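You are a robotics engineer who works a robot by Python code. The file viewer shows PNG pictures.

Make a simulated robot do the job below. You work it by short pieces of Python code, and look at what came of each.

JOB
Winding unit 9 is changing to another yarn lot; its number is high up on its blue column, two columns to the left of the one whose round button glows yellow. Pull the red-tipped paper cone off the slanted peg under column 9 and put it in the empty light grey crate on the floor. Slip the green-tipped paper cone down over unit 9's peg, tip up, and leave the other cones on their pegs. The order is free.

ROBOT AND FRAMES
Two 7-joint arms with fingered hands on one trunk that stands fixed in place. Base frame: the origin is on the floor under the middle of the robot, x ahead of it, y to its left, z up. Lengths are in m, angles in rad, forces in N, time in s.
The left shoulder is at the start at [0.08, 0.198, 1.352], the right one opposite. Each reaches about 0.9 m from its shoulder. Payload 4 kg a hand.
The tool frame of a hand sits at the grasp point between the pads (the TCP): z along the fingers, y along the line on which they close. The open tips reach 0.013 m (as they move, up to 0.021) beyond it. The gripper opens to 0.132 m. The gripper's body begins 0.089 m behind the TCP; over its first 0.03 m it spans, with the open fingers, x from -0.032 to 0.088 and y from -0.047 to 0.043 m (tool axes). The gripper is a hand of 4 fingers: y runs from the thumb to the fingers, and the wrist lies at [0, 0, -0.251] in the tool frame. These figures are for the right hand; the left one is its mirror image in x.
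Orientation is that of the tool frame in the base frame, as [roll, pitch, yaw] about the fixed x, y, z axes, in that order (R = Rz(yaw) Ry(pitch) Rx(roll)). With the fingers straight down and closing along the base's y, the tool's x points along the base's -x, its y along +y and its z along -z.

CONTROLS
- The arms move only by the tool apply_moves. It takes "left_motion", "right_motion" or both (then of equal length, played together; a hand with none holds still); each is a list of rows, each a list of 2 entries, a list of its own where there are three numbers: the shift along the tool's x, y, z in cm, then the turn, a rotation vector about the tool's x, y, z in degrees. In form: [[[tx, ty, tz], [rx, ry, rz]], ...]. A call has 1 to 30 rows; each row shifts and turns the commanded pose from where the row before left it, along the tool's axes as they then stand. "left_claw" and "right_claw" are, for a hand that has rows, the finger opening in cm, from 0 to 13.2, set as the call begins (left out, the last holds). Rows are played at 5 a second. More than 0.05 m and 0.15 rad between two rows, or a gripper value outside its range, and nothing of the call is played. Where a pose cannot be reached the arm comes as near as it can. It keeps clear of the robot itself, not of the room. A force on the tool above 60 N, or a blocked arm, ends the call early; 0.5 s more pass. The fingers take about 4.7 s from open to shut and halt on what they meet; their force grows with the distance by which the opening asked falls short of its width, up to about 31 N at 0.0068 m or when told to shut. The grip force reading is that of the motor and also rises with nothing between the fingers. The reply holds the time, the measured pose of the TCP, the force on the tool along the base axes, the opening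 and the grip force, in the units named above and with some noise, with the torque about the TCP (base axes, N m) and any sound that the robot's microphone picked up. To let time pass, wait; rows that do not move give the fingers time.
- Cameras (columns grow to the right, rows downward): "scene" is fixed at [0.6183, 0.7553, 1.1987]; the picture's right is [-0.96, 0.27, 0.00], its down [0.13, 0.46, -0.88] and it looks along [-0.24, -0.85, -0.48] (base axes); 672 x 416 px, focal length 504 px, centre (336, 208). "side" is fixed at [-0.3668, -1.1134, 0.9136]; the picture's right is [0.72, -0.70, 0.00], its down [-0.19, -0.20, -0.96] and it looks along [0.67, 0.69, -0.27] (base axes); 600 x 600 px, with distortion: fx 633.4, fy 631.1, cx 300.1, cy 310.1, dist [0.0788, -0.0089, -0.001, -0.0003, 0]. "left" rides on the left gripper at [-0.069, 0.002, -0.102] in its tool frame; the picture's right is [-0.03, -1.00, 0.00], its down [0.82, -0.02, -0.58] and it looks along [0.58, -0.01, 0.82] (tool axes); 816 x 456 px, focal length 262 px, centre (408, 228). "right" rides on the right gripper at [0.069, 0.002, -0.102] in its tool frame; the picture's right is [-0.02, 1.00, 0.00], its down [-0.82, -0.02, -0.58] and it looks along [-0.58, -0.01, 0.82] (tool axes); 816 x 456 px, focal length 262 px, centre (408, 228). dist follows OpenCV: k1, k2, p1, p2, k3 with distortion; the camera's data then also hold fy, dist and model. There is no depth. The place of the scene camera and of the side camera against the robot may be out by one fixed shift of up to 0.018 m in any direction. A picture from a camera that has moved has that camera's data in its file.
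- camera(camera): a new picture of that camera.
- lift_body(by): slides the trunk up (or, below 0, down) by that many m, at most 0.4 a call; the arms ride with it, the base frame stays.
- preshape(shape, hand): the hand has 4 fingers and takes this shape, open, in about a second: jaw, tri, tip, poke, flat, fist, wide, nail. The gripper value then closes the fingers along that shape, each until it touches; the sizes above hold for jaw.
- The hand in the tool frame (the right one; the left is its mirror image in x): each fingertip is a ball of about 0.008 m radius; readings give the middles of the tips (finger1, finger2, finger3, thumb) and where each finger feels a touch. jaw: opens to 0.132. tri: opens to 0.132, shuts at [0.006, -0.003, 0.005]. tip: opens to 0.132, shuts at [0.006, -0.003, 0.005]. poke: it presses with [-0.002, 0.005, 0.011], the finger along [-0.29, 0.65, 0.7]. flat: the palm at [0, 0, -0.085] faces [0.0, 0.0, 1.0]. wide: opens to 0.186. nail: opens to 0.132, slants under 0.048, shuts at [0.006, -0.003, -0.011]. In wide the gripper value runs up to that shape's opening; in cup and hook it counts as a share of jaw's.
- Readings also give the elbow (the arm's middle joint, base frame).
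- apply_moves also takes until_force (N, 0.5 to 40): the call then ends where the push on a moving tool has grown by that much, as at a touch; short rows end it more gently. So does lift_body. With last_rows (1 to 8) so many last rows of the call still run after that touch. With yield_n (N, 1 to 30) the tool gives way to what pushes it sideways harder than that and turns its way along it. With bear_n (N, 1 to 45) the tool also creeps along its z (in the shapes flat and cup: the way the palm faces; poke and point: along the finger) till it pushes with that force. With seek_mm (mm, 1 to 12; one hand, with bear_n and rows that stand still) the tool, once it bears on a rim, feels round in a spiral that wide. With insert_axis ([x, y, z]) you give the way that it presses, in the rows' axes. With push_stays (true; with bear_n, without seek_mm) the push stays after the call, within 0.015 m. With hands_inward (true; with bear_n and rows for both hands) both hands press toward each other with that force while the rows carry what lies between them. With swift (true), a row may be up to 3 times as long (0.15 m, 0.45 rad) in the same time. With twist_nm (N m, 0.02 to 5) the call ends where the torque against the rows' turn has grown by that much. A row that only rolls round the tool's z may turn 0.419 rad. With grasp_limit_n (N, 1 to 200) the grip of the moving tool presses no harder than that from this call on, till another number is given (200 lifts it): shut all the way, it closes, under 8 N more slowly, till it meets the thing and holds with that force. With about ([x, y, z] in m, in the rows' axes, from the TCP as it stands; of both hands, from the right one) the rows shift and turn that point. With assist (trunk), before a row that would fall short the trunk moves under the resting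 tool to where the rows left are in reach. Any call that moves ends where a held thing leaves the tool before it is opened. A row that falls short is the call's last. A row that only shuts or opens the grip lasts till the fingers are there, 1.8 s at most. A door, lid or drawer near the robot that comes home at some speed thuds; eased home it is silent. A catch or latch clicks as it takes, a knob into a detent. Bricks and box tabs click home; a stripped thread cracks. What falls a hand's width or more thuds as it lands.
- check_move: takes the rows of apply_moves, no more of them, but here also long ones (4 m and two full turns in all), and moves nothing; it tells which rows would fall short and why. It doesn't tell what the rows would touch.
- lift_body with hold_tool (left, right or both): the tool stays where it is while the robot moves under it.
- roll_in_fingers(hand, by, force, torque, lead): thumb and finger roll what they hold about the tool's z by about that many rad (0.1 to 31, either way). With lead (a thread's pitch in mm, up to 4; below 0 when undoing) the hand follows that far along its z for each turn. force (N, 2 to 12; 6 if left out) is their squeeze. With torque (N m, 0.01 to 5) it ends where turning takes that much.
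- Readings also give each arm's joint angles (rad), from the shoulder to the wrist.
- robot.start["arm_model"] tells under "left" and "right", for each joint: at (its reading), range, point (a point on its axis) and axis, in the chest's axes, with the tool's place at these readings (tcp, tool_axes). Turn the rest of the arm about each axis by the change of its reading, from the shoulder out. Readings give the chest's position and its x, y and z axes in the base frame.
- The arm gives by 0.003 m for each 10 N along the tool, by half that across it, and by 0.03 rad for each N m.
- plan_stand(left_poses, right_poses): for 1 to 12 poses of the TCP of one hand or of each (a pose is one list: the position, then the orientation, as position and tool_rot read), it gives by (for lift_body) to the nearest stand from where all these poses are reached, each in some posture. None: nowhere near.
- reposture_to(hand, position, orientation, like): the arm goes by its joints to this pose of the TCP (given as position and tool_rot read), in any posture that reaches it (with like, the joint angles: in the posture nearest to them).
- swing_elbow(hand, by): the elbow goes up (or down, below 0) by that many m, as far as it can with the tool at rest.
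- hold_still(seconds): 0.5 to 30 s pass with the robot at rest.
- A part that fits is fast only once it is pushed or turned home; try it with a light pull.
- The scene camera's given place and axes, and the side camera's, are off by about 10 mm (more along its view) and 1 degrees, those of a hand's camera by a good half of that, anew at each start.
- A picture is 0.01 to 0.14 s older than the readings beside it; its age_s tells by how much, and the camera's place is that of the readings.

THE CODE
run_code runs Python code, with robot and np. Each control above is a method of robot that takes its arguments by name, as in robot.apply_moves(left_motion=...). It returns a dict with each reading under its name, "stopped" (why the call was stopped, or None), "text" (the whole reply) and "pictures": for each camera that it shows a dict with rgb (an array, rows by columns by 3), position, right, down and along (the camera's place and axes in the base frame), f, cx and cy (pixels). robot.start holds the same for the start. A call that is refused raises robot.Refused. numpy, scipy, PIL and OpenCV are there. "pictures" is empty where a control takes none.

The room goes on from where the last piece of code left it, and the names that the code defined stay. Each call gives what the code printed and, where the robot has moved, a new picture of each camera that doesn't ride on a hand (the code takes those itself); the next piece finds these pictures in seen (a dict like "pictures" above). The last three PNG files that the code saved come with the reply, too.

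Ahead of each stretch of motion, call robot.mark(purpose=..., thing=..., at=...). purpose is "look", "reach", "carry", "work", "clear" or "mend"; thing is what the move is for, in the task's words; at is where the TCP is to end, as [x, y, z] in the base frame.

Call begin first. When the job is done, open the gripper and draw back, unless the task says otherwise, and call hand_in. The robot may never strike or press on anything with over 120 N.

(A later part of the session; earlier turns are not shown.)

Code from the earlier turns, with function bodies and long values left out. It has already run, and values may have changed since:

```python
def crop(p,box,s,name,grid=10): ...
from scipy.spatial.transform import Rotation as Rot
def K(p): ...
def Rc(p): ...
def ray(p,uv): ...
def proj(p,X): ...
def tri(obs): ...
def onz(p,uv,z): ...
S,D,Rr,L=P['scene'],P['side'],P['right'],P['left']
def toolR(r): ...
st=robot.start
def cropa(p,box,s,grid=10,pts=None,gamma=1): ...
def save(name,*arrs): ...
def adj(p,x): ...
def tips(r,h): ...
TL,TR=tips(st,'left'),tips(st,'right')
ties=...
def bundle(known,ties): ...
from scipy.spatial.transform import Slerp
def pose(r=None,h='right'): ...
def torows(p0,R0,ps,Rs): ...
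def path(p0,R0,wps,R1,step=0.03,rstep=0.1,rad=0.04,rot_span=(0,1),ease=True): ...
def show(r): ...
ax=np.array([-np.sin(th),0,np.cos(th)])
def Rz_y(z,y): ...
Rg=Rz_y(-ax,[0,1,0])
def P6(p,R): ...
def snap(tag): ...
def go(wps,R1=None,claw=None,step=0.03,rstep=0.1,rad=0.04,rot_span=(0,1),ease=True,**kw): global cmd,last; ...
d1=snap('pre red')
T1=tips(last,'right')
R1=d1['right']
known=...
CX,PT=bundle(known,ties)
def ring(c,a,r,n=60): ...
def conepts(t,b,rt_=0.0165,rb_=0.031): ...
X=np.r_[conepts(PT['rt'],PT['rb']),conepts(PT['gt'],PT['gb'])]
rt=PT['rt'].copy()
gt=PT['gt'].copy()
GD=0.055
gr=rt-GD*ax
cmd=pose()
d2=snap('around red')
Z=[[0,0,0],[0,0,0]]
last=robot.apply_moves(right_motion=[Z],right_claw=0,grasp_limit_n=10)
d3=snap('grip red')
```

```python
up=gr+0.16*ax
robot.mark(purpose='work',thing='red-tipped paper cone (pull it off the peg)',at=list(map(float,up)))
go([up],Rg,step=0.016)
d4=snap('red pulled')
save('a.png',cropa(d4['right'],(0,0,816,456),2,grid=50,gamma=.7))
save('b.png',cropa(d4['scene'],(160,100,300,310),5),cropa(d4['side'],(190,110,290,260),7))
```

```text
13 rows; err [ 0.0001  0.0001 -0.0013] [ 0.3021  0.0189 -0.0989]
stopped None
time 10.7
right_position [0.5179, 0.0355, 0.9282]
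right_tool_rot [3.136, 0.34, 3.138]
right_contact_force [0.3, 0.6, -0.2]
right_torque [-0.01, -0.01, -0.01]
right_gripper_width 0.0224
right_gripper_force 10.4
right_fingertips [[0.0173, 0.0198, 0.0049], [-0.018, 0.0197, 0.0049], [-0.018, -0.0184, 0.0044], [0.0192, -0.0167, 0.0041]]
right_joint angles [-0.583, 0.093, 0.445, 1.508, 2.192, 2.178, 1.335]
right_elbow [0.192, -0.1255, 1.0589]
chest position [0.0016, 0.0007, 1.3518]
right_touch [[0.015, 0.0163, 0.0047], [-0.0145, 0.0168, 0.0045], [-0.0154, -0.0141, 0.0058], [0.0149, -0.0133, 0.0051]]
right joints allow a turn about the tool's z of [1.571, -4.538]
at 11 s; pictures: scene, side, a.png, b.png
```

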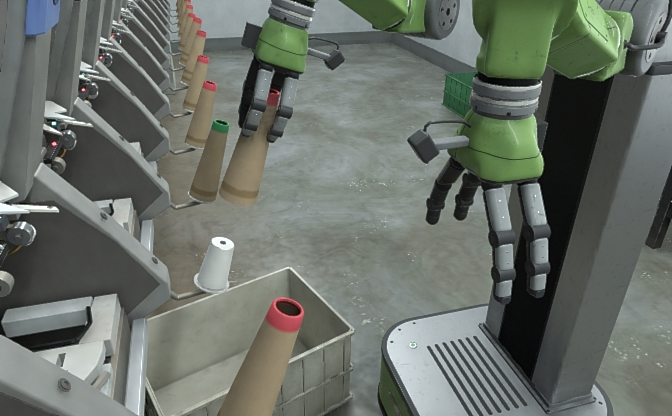

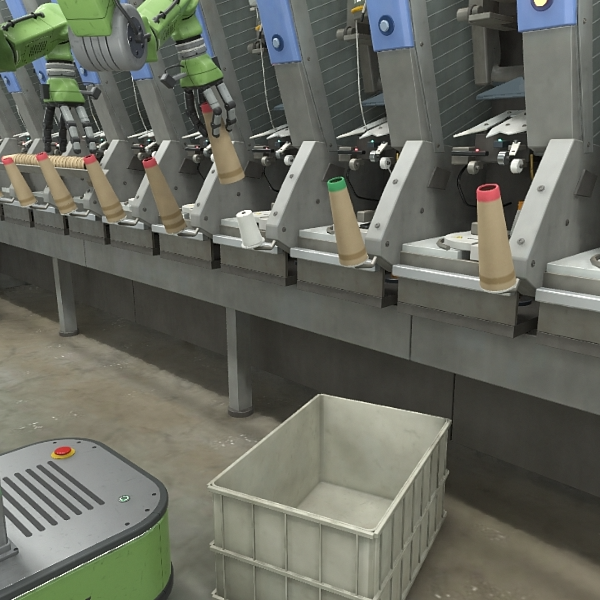

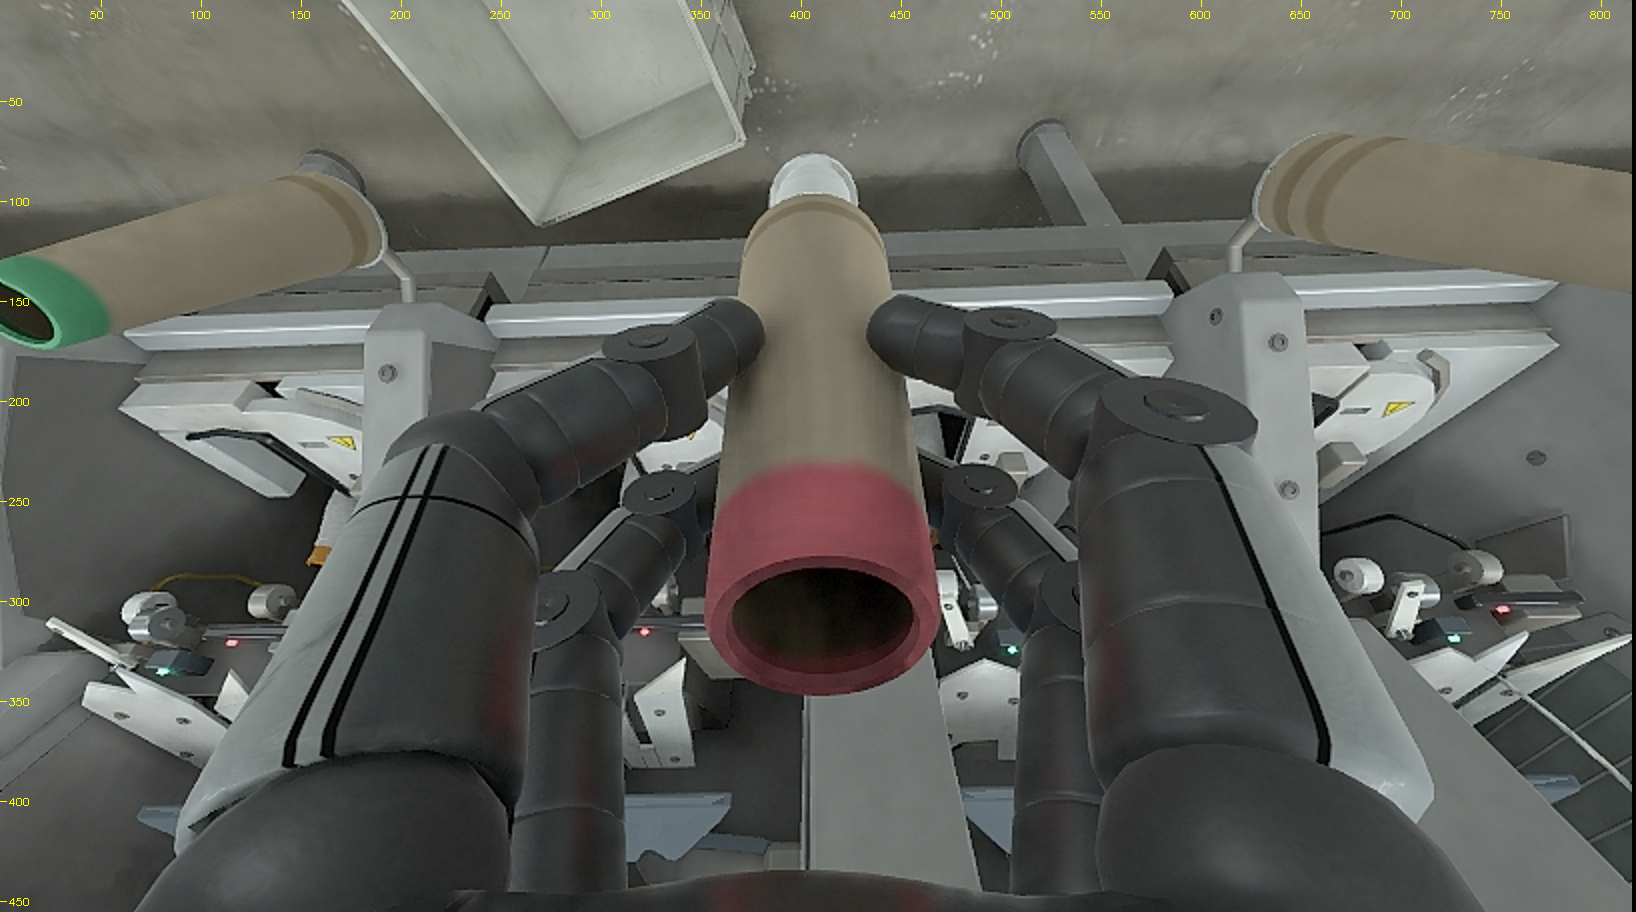

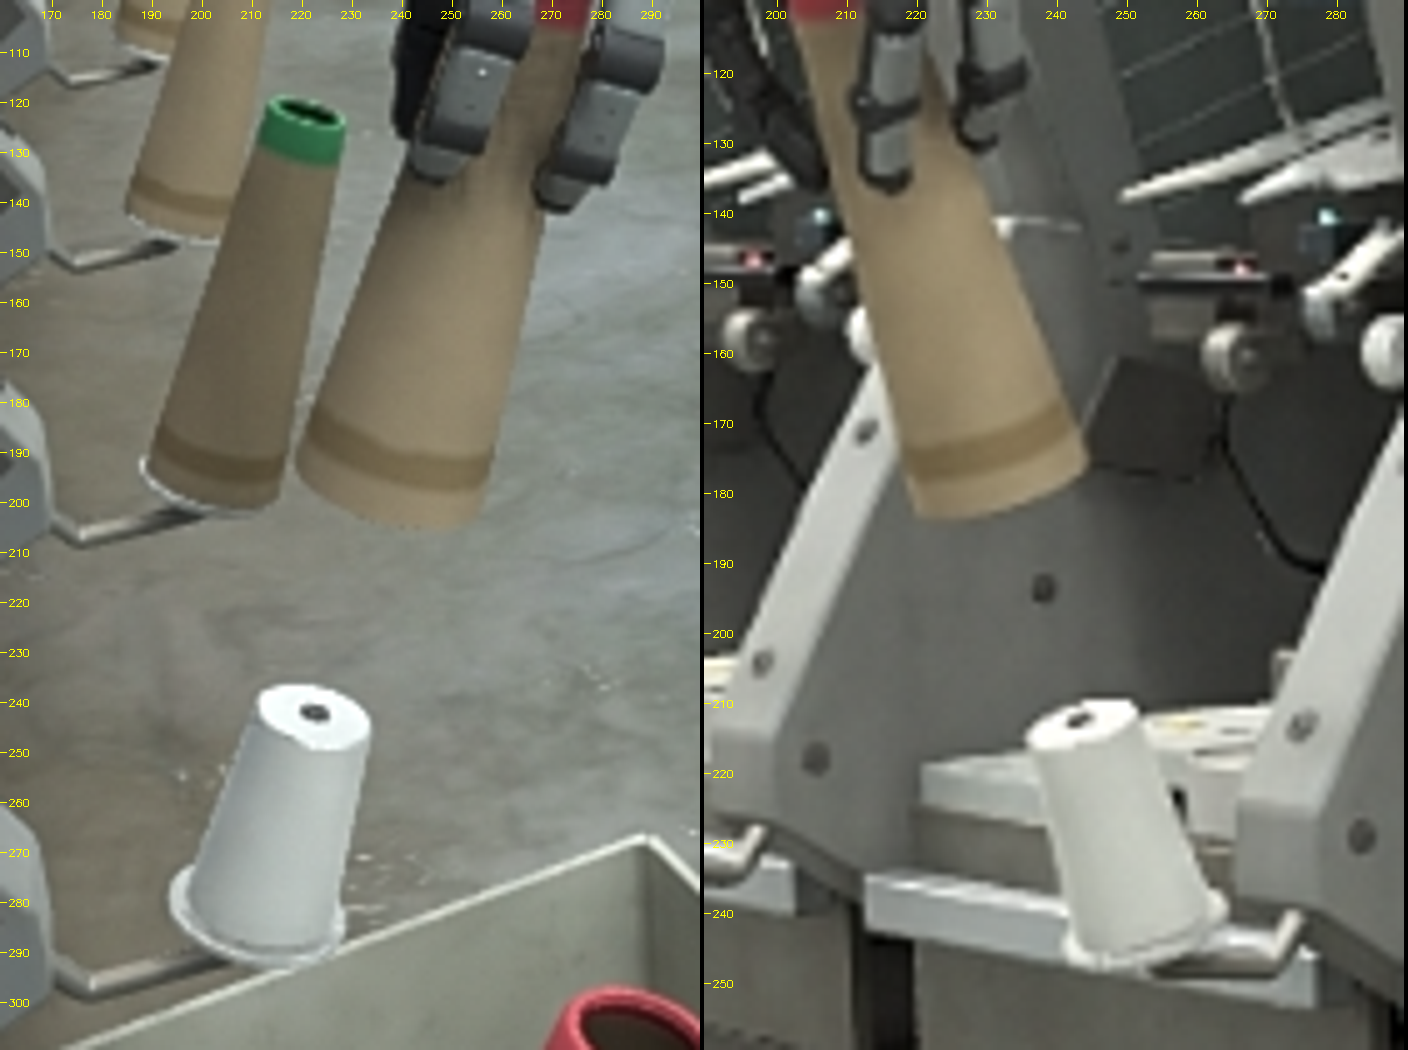

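```python
Sc,Dc=adj(S,CX['scene']),adj(D,CX['side'])
pegtop=tri([(Sc,(222.4,242)),(Dc,(243.2,212.5))]); print('peg top',pegtop,'on axis', rt-((rt-pegtop[0])@ax)*ax,(rt-pegtop[0])@ax)
u=(PT['c3']+PT['c4']-PT['c1']-PT['c2']); u[2]=0; u/=np.linalg.norm(u); cu=u; cv=np.array([-u[1],u[0],0])
near=(PT['c1']+PT['c2'])/2
drop=near+0.15*cu-0.04*cv; drop[2]=0.125; print(drop)
Rd=Rz_y([0,0,-1],[0,1,0])
over=np.array([drop[0],drop[1],0.70])
wps=[np.array([0.39,-0.27,0.84]),over]
rows,ps,Rs=path(*cmd,wps,Rd,step=0.032,rad=0.12)
print('min dist to green tip (horizontal)',np.min(np.linalg.norm(ps[:,:2]-gt[:2],axis=1)))
ck=robot.check_move(right_motion=rows)['text'];print(ck)
if 'every row' in ck:
    robot.mark(purpose='carry',thing='red-tipped paper cone to the light grey crate',at=list(map(float,drop)))
    go(wps,Rd,step=0.032,rad=0.12)
    d5=snap('over crate')
    save('a.png',cropa(d5['right'],(0,0,816,456),2,grid=50,gamma=.7,pts=proj(adj(d5['right'],CX['right']),[PT[k] for k in['c1','c2','c3','c4']]+[drop*[1,1,0]])))
```

```text
peg top (array([0.5853, 0.0349, 0.7404]), [np.float64(0.0008), np.float64(0.0008)]) on axis [0.5848 0.0354 0.7403] 0.09573476432554001
[ 0.4821 -0.3672  0.125 ]
min dist to green tip (horizontal) 0.10804824201914077
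every row is in reach
right fingertips at the last pose, as now bent (base frame): [[0.462, -0.346, 0.692], [0.498, -0.346, 0.692], [0.497, -0.384, 0.692], [0.46, -0.383, 0.692]]
19 rows; err [-0.0014 -0.0002 -0.0027] [ 0.2637  0.1133 -0.5499]
stopped None
time 15.7
right_position [0.4807, -0.3674, 0.6973]
right_tool_rot [3.137, -0.002, 3.132]
right_contact_force [-0.6, 0.6, -0.3]
right_torque [0.02, -0.01, 0.02]
right_gripper_width 0.0229
right_gripper_force 10.0
right_fingertips [[0.0173, 0.0198, 0.0049], [-0.018, 0.0197, 0.0049], [-0.018, -0.0184, 0.0044], [0.0192, -0.0167, 0.0041]]
right_joint angles [0.403, 0.278, 0.106, 0.979, 2.658, 1.63, 0.688]
right_elbow [0.2116, -0.252, 1.0477]
chest position [0.0027, -0.001, 1.3516]
right_touch [[0.0139, 0.0159, 0.005], [-0.0154, 0.0171, 0.0051], [-0.0154, -0.0137, 0.0047], [0.0151, -0.0142, 0.0054]]
right joints allow a turn about the tool's z of [2.269, -3.665]
at 16 s; pictures: scene, side, a.png
```

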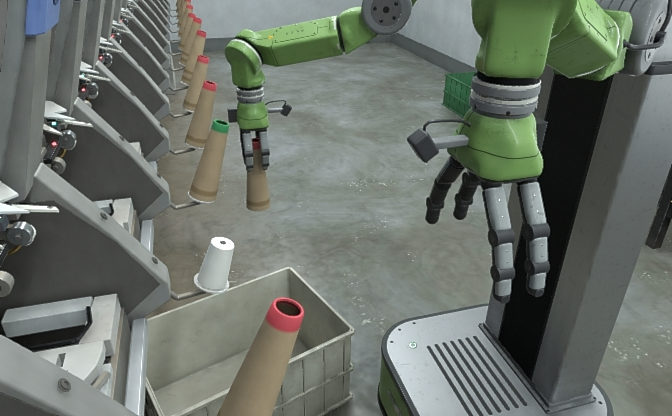

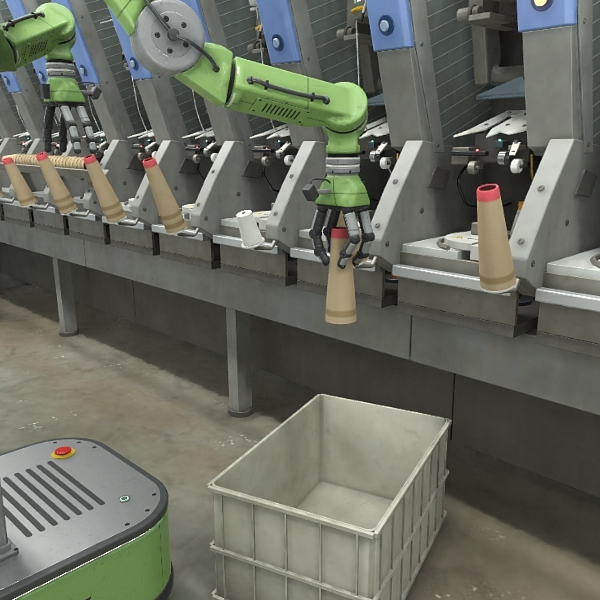

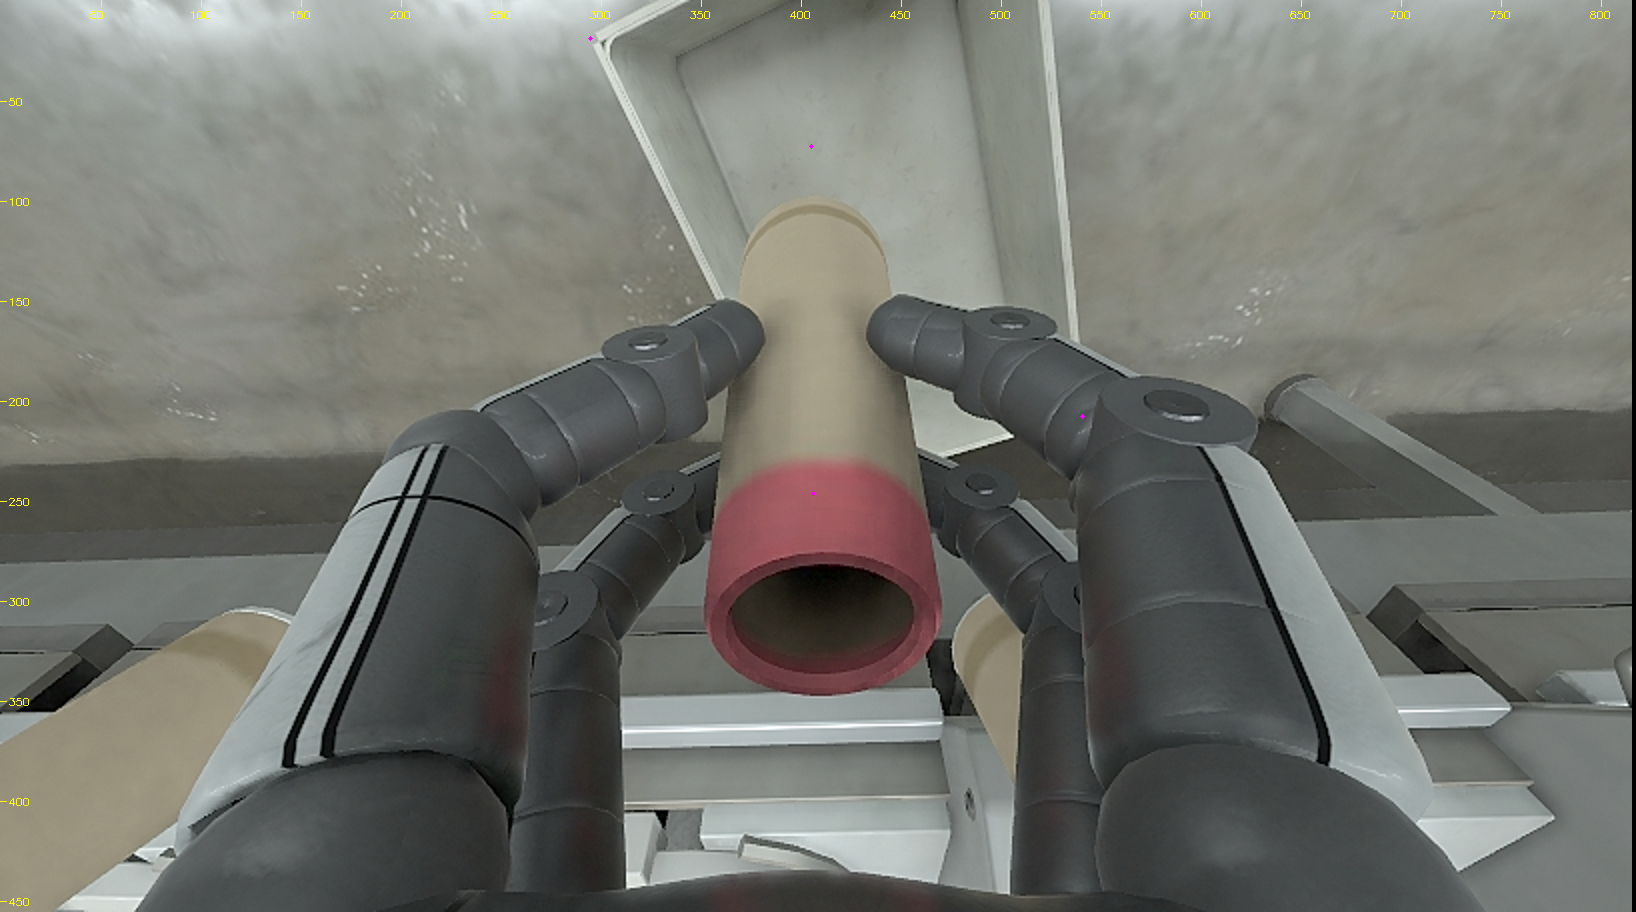

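```python
AM=st['arm_model']['right']
def fkpts(q,chest):
    R=np.eye(3);t=np.zeros(3);out=[]
    for i in range(7):
        a=np.array(AM['axis'][i]);p=np.array(AM['point'][i])
        out.append((R@p+t+chest,R@a))
        Ri=Rot.from_rotvec(a*(q[i]-AM['at'][i])).as_matrix()
        t=t+R@(p-Ri@p);R=R@Ri
    return out,R@np.array(AM['tcp'])+t+chest
J,tc=fkpts(last['right_joint angles'],np.array(last['chest position']))
for j in J: print(j)
print(tc)
h=tri([(Sc,(239,53)),(Dc,(346,102))]);print(h, np.linalg.norm(h[0][:2]-gt[:2]))
col=np.array([[gt[0],gt[1],z] for z in np.arange(.83,1.1,.02)])
save('a.png',cropa(d5['scene'],(190,0,420,220),4,pts=proj(Sc,np.r_[col,[j[0] for j in J]])),cropa(d5['side'],(220,40,400,260),4,pts=proj(Dc,np.r_[col,[j[0] for j in J]])))
```

```text
(array([ 0.0817, -0.1988,  1.4518]), array([ 0.0007,  0.0002, -1.    ]))
(array([ 0.0818, -0.1988,  1.3518]), array([-0.3922, -0.9199, -0.0004]))
(array([ 0.1244, -0.2168,  1.1903]), array([-0.3922, -0.9199, -0.0004]))
(array([ 0.2131, -0.2546,  1.0481]), array([-0.3922, -0.9199, -0.0004]))
(array([ 0.2941, -0.2891,  0.9928]), array([ 0.9002, -0.3838, -0.2059]))
(array([ 0.4809, -0.3688,  0.9501]), array([ 0.6748,  0.5459, -0.4967]))
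(array([ 0.481 , -0.3685,  0.8801]), array([ 0.0017,  0.0042, -1.    ]))
[ 0.4813 -0.3677  0.6987]
(array([ 0.498 , -0.3531,  0.9594]), [np.float64(0.007), np.float64(0.007)]) 0.08771920831895026
at 16 s; pictures: a.png
```

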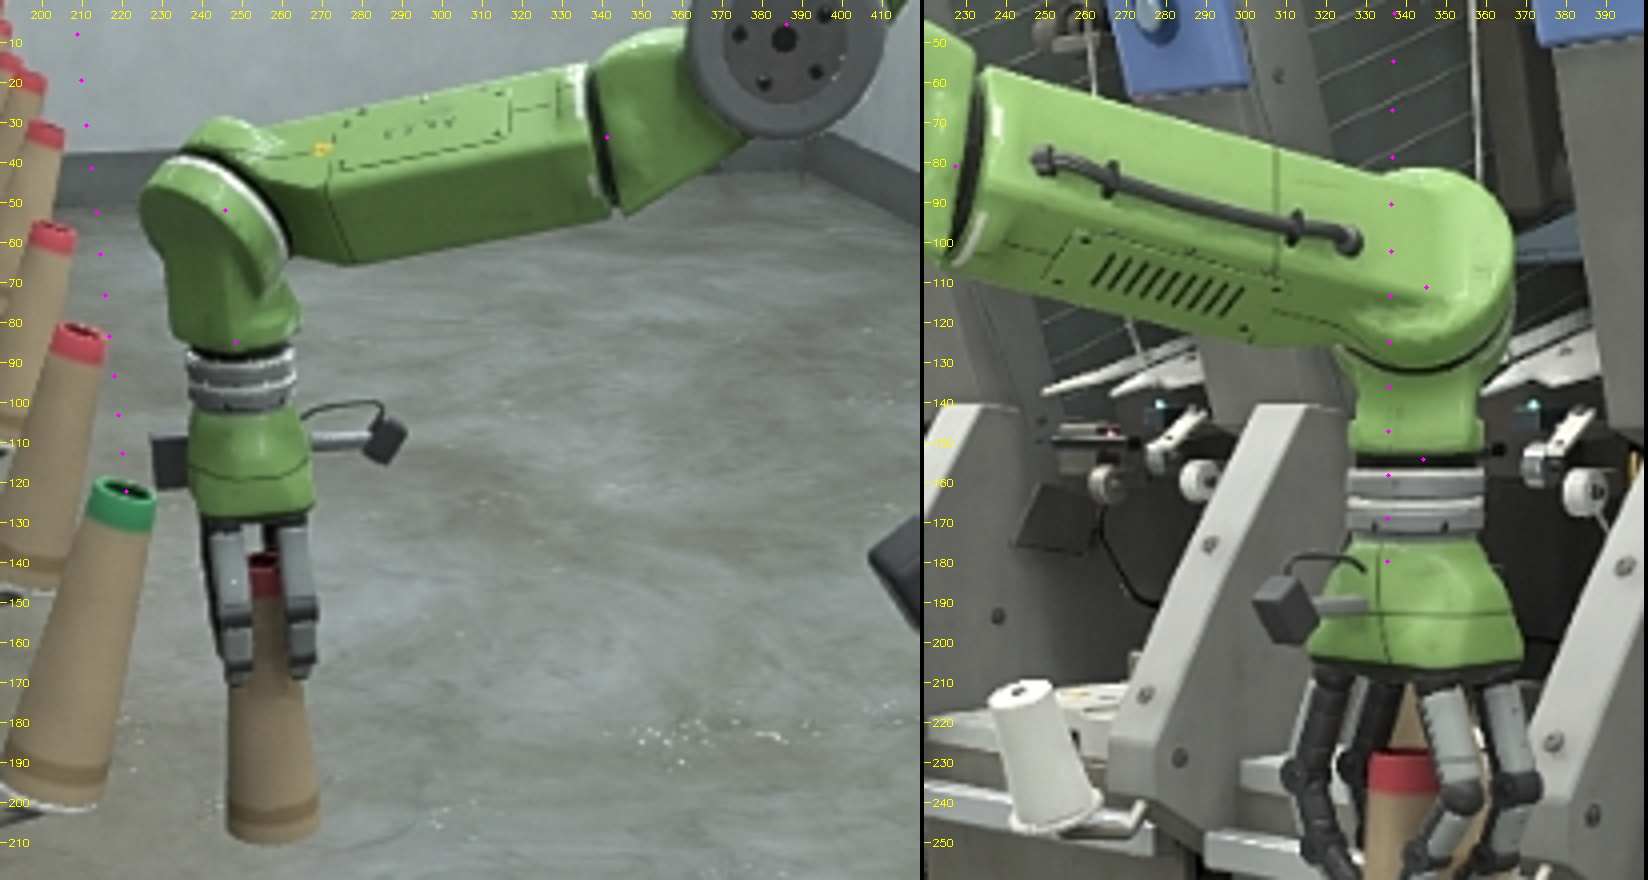

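```python
robot.mark(purpose='carry',thing='red-tipped paper cone into the light grey crate',at=list(map(float,drop)))
last=robot.lift_body(by=-0.40); show(last); print(last['left_position'])
cmd=pose()
d6=snap('rim')
save('a.png',cropa(d6['right'],(0,0,816,456),2,grid=50,gamma=.7,pts=proj(adj(d6['right'],CX['right']),[PT[k] for k in['c3','c4']]+[drop*[1,1,0]])))
```

```text
stopped None
time 21.1
right_position [0.4804, -0.3677, 0.2975]
right_tool_rot [3.137, 0.0, 3.132]
right_contact_force [-0.1, -0.1, -0.8]
right_torque [0.03, -0.02, 0.01]
right_gripper_width 0.0229
right_gripper_force 9.5
right_fingertips [[0.0173, 0.0198, 0.0049], [-0.018, 0.0197, 0.0049], [-0.018, -0.0184, 0.0044], [0.0192, -0.0167, 0.0041]]
right_joint angles [0.401, 0.283, 0.094, 0.984, 2.658, 1.628, 0.689]
right_elbow [0.2119, -0.2531, 0.6486]
chest position [0.0019, -0.0008, 0.952]
right_touch [[0.0133, 0.0171, 0.005], [-0.0147, 0.0168, 0.005], [-0.0153, -0.0139, 0.005], [0.0152, -0.0136, 0.0052]]
[0.329, 0.3457, 0.4853]
at 21 s; pictures: scene, side, a.png
```

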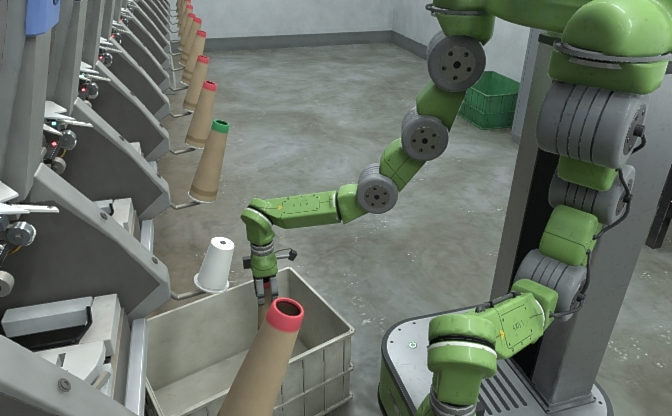

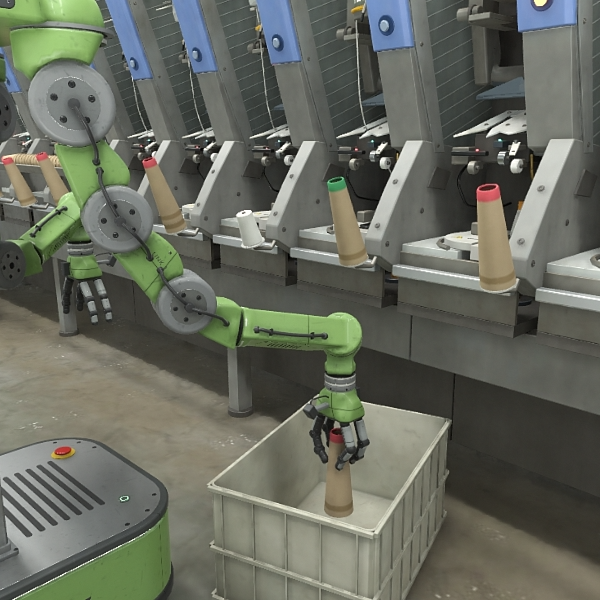

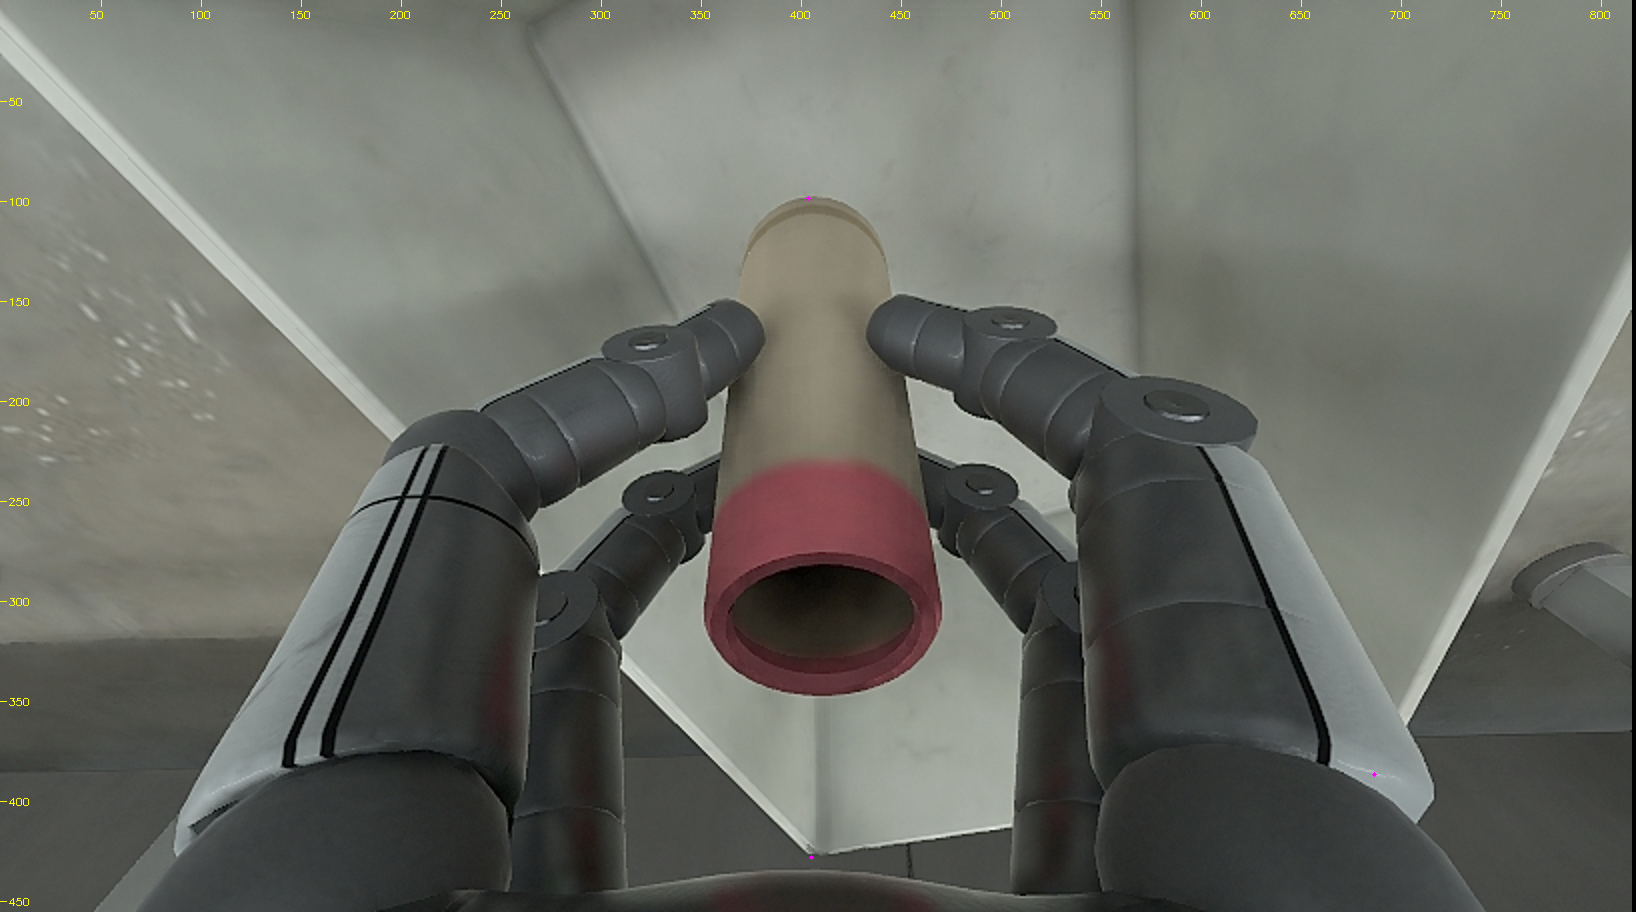

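```python
print('floor corner',tri([(adj(Rr,CX['right']),(452,188.5)),(Dc,(321.5,481))]))
last=robot.lift_body(by=-0.155); show(last)
cmd=pose()
if not last['stopped']:
    p=cmd[0].copy(); p[2]=0.108
    go([p],Rd,step=0.004,ease=False,until_force=2.5)
d7=snap('down')
save('a.png',cropa(d7['right'],(0,0,816,456),2,grid=50,gamma=.7))
```

```text
floor corner (array([ 0.7489, -0.0647,  0.0095]), [np.float64(0.0003), np.float64(0.0003)])
stopped None
time 23.5
right_position [0.4801, -0.3653, 0.1438]
right_tool_rot [3.137, 0.0, 3.132]
right_contact_force [-0.7, -0.2, -0.6]
right_torque [0.03, -0.02, -0.02]
right_gripper_width 0.0231
right_gripper_force 10.1
right_fingertips [[0.0173, 0.0198, 0.0049], [-0.018, 0.0197, 0.0049], [-0.018, -0.0184, 0.0044], [0.0192, -0.0167, 0.0041]]
right_joint angles [0.401, 0.286, 0.087, 0.99, 2.658, 1.632, 0.688]
right_elbow [0.2094, -0.2542, 0.4917]
chest position [0.0015, -0.0005, 0.7983]
right_touch [[0.0144, 0.0153, 0.0049], [-0.0149, 0.0171, 0.0052], [-0.0153, -0.0146, 0.0046], [0.0148, -0.014, 0.0048]]
9 rows; err [-0.0006 -0.0011  0.0122] [ 0.2633 -0.229   0.0918]
stopped stopped in row 8 (right hand): the force on the tool changed by as much as was asked; the commanded pose now lies on the row's line, as far along as the tool got
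time 25.5
right_position [0.4795, -0.3664, 0.1202]
right_tool_rot [3.137, 0.004, -3.14]
right_contact_force [-0.5, 0.3, 0.8]
right_torque [0.01, -0.01, -0.02]
right_gripper_width 0.0235
right_gripper_force 9.8
right_fingertips [[0.018, 0.0207, 0.0044], [-0.018, 0.0197, 0.0049], [-0.018, -0.0184, 0.0044], [0.0192, -0.0167, 0.0041]]
right_joint angles [0.403, 0.34, 0.033, 0.904, 2.707, 1.511, 0.726]
right_elbow [0.2182, -0.2598, 0.4938]
chest position [0.0014, -0.0005, 0.7982]
right_touch [[0.015, 0.0155, 0.0045], [-0.0145, 0.0169, 0.0053], [-0.0151, -0.0144, 0.0052], [0.0139, -0.0138, 0.0052]]
right joints allow a turn about the tool's z of [2.269, -3.665]
stopped in row 8 (right hand) the force on the tool changed by as much as was asked; the commanded pose now lies on the row's line, as far along as the tool got
at 26 s; pictures: scene, side, a.png
```

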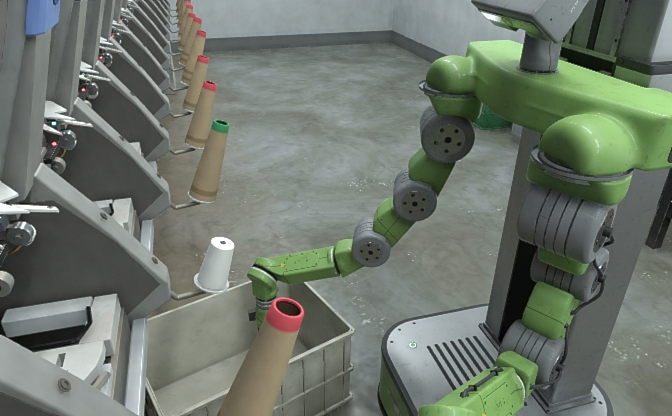

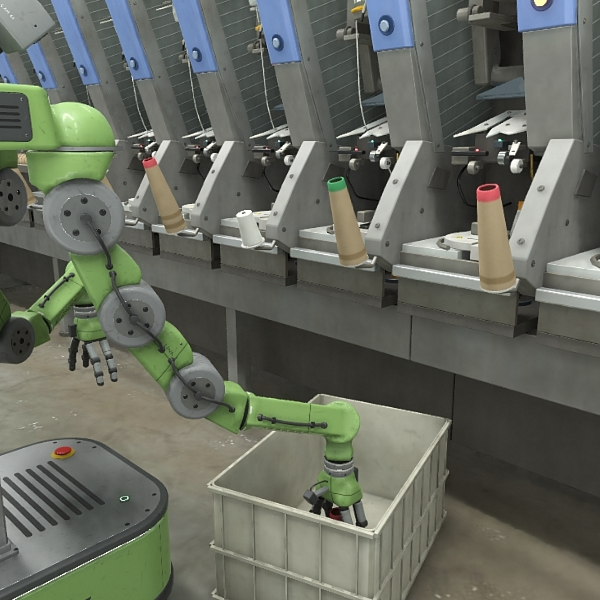

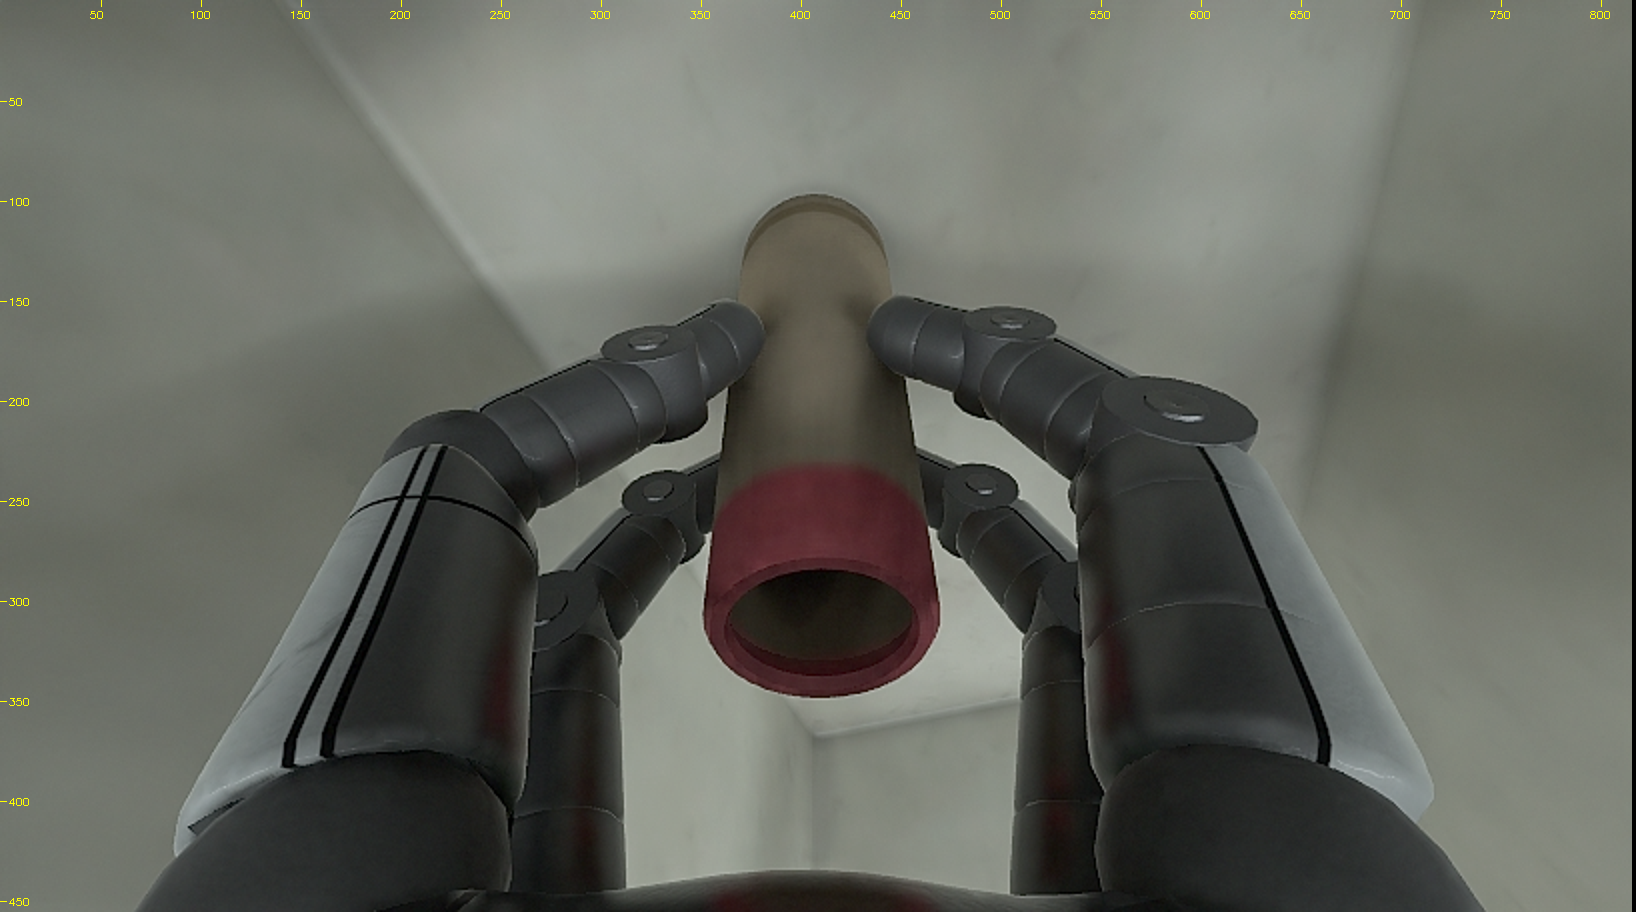

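```python
p=pose()[0]
robot.mark(purpose='clear',thing='red-tipped paper cone in the crate',at=list(map(float,p+[0,0,0.4])))
last=robot.apply_moves(right_motion=[Z],right_claw=6.0); show(last)
d8=snap('released')
if last['right_gripper_width']>0.05:
    last=robot.lift_body(by=0.40); show(last)
cmd=pose()
d9=snap('risen')
save('a.png',cropa(d8['right'],(0,0,816,456),1,grid=50,gamma=.7),cropa(d9['right'],(0,0,816,456),1,grid=50,gamma=.7))
ps=[np.array([.44,-.37,.75]),np.array([.46,-.35,.90]),gt+.055*ax,gt-GD*ax,gt+(.11-GD)*ax,rt+(.11-GD)*ax,rt-GD*ax,rt+.06*ax,np.array([.42,-.03,.92])]
Rm=Slerp([0,1],Rot.from_matrix([Rd,Rg]))([.5]).as_matrix()[0]
print(robot.check_move(right_motion=torows(*cmd,ps,[Rm]+[Rg]*8))['text'])
```

```text
stopped None
time 26.9
right_position [0.4794, -0.3664, 0.1201]
right_tool_rot [3.137, 0.004, -3.14]
right_contact_force [-0.1, -0.6, 0.1]
right_torque [-0.01, 0.0, 0.05]
right_gripper_width 0.0596
right_gripper_force 0.0
right_fingertips [[0.0183, 0.0378, 0.0056], [-0.0182, 0.0387, 0.0051], [-0.0174, -0.0387, 0.0042], [0.0189, -0.038, 0.0053]]
right_joint angles [0.403, 0.339, 0.033, 0.904, 2.707, 1.511, 0.726]
right_elbow [0.221, -0.2562, 0.4936]
chest position [0.0015, -0.0005, 0.7983]
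left_mean force [-0.03, 0.3, 0.06]
right_mean force [0.05, -0.04, 0.3]
right joints allow a turn about the tool's z of [2.269, -3.665]
stopped None
time 32.1
right_position [0.481, -0.3653, 0.521]
right_tool_rot [3.137, 0.004, -3.14]
right_contact_force [-0.2, 0.1, 0.3]
right_torque [-0.01, -0.01, -0.01]
right_gripper_width 0.0596
right_gripper_force 0.0
right_fingertips [[0.0183, 0.0378, 0.0056], [-0.0182, 0.0387, 0.0051], [-0.0174, -0.0387, 0.0042], [0.0189, -0.038, 0.0053]]
right_joint angles [0.401, 0.33, 0.047, 0.899, 2.707, 1.51, 0.726]
right_elbow [0.2194, -0.2535, 0.893]
chest position [0.0012, -0.0003, 1.1972]
every row is in reach
right fingertips at the last pose, as now bent (base frame): [[0.404, 0.009, 0.907], [0.438, 0.009, 0.919], [0.438, -0.067, 0.919], [0.403, -0.067, 0.907]]
at 32 s; pictures: scene, side, a.png
```

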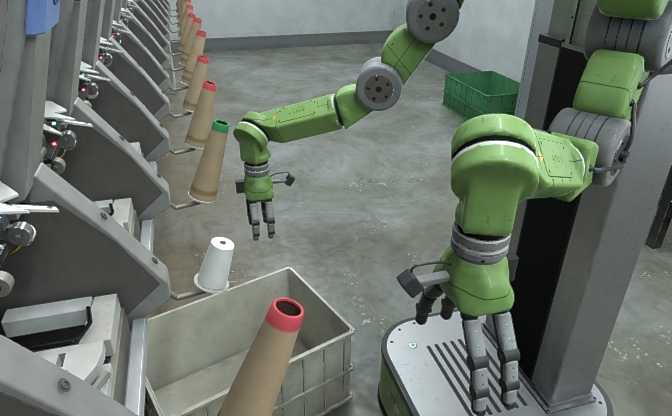

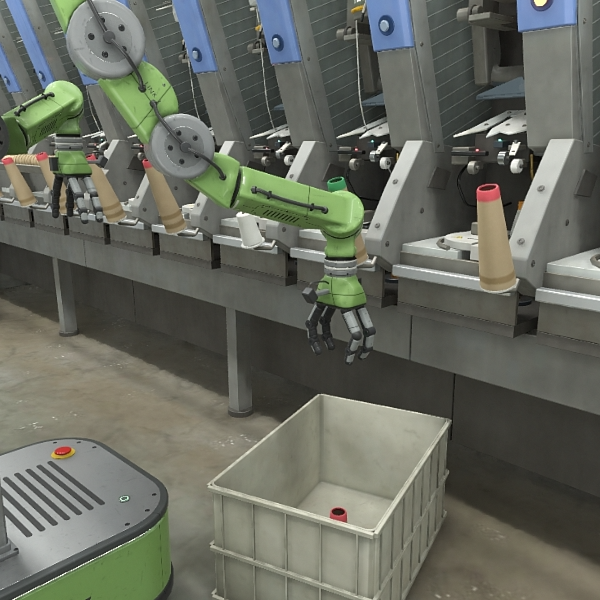

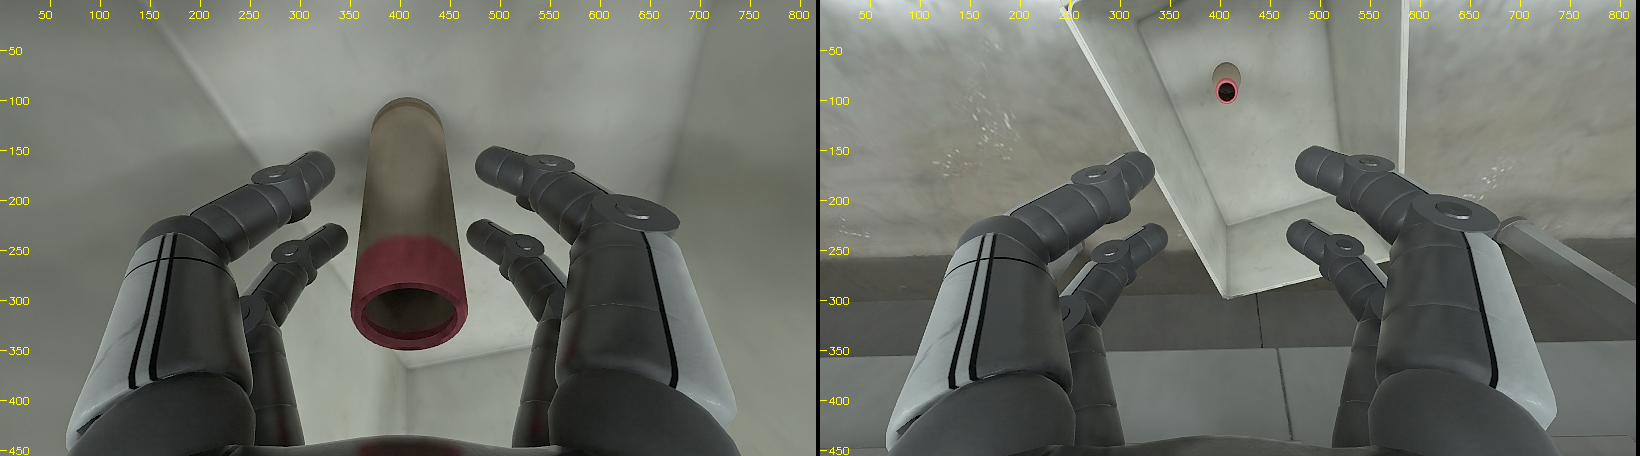

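```python
wps=[np.array([.445,-.37,.925]),gt+.055*ax]
rows,ps,Rs=path(*cmd,wps,Rg,step=0.035,rad=0.07)
ft=np.array(last['right_fingertips']+[[-.02,.07,-.04],[-.05,0,-.11]])
axis=np.array([gt-s*ax for s in np.linspace(0,.17,18)])
print([round(min(np.min(np.linalg.norm(axis-(p+R@f),axis=1)) for f in ft),3) for p,R in zip(ps,Rs)])
ck=robot.check_move(right_motion=rows)['text'];print(ck)
if 'every row' in ck:
    robot.mark(purpose='reach',thing='green-tipped paper cone',at=list(map(float,gt-GD*ax)))
    go(wps,Rg,step=0.035,rad=0.07)
    d10=snap('pre green')
    save('a.png',cropa(d10['right'],(250,50,570,280),4,grid=20,gamma=.7,pts=proj(adj(d10['right'],CX['right']),conepts(gt,gt-.17*ax,.016,.0295))))
```

```text
[np.float64(0.118), np.float64(0.115), np.float64(0.111), np.float64(0.107), np.float64(0.104), np.float64(0.1), np.float64(0.094), np.float64(0.087), np.float64(0.083), np.float64(0.092), np.float64(0.096), np.float64(0.108), np.float64(0.107), np.float64(0.086), np.float64(0.069), np.float64(0.065), np.float64(0.065)]
every row is in reach
right fingertips at the last pose, as now bent (base frame): [[0.518, -0.245, 0.871], [0.552, -0.245, 0.883], [0.552, -0.321, 0.883], [0.517, -0.321, 0.871]]
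17 rows; err [-0.0008  0.0008 -0.0012] [-0.1399  0.4779 -0.1403]
stopped None
time 35.9
right_position [0.5327, -0.2831, 0.8813]
right_tool_rot [-3.139, 0.332, 3.14]
right_contact_force [-1.1, -0.1, 0.2]
right_torque [0.03, -0.01, -0.02]
right_gripper_width 0.0597
right_gripper_force 0.0
right_fingertips [[0.0183, 0.0378, 0.0056], [-0.0182, 0.0387, 0.0051], [-0.0174, -0.0387, 0.0042], [0.0189, -0.038, 0.0053]]
right_joint angles [0.225, -0.044, 0.812, 1.573, 2.07, 2.698, 0.244]
right_elbow [0.2107, -0.2259, 0.9355]
chest position [0.0012, 0.0, 1.1972]
right joints allow a turn about the tool's z of [2.793, -3.665]
at 36 s; pictures: scene, side, a.png
```

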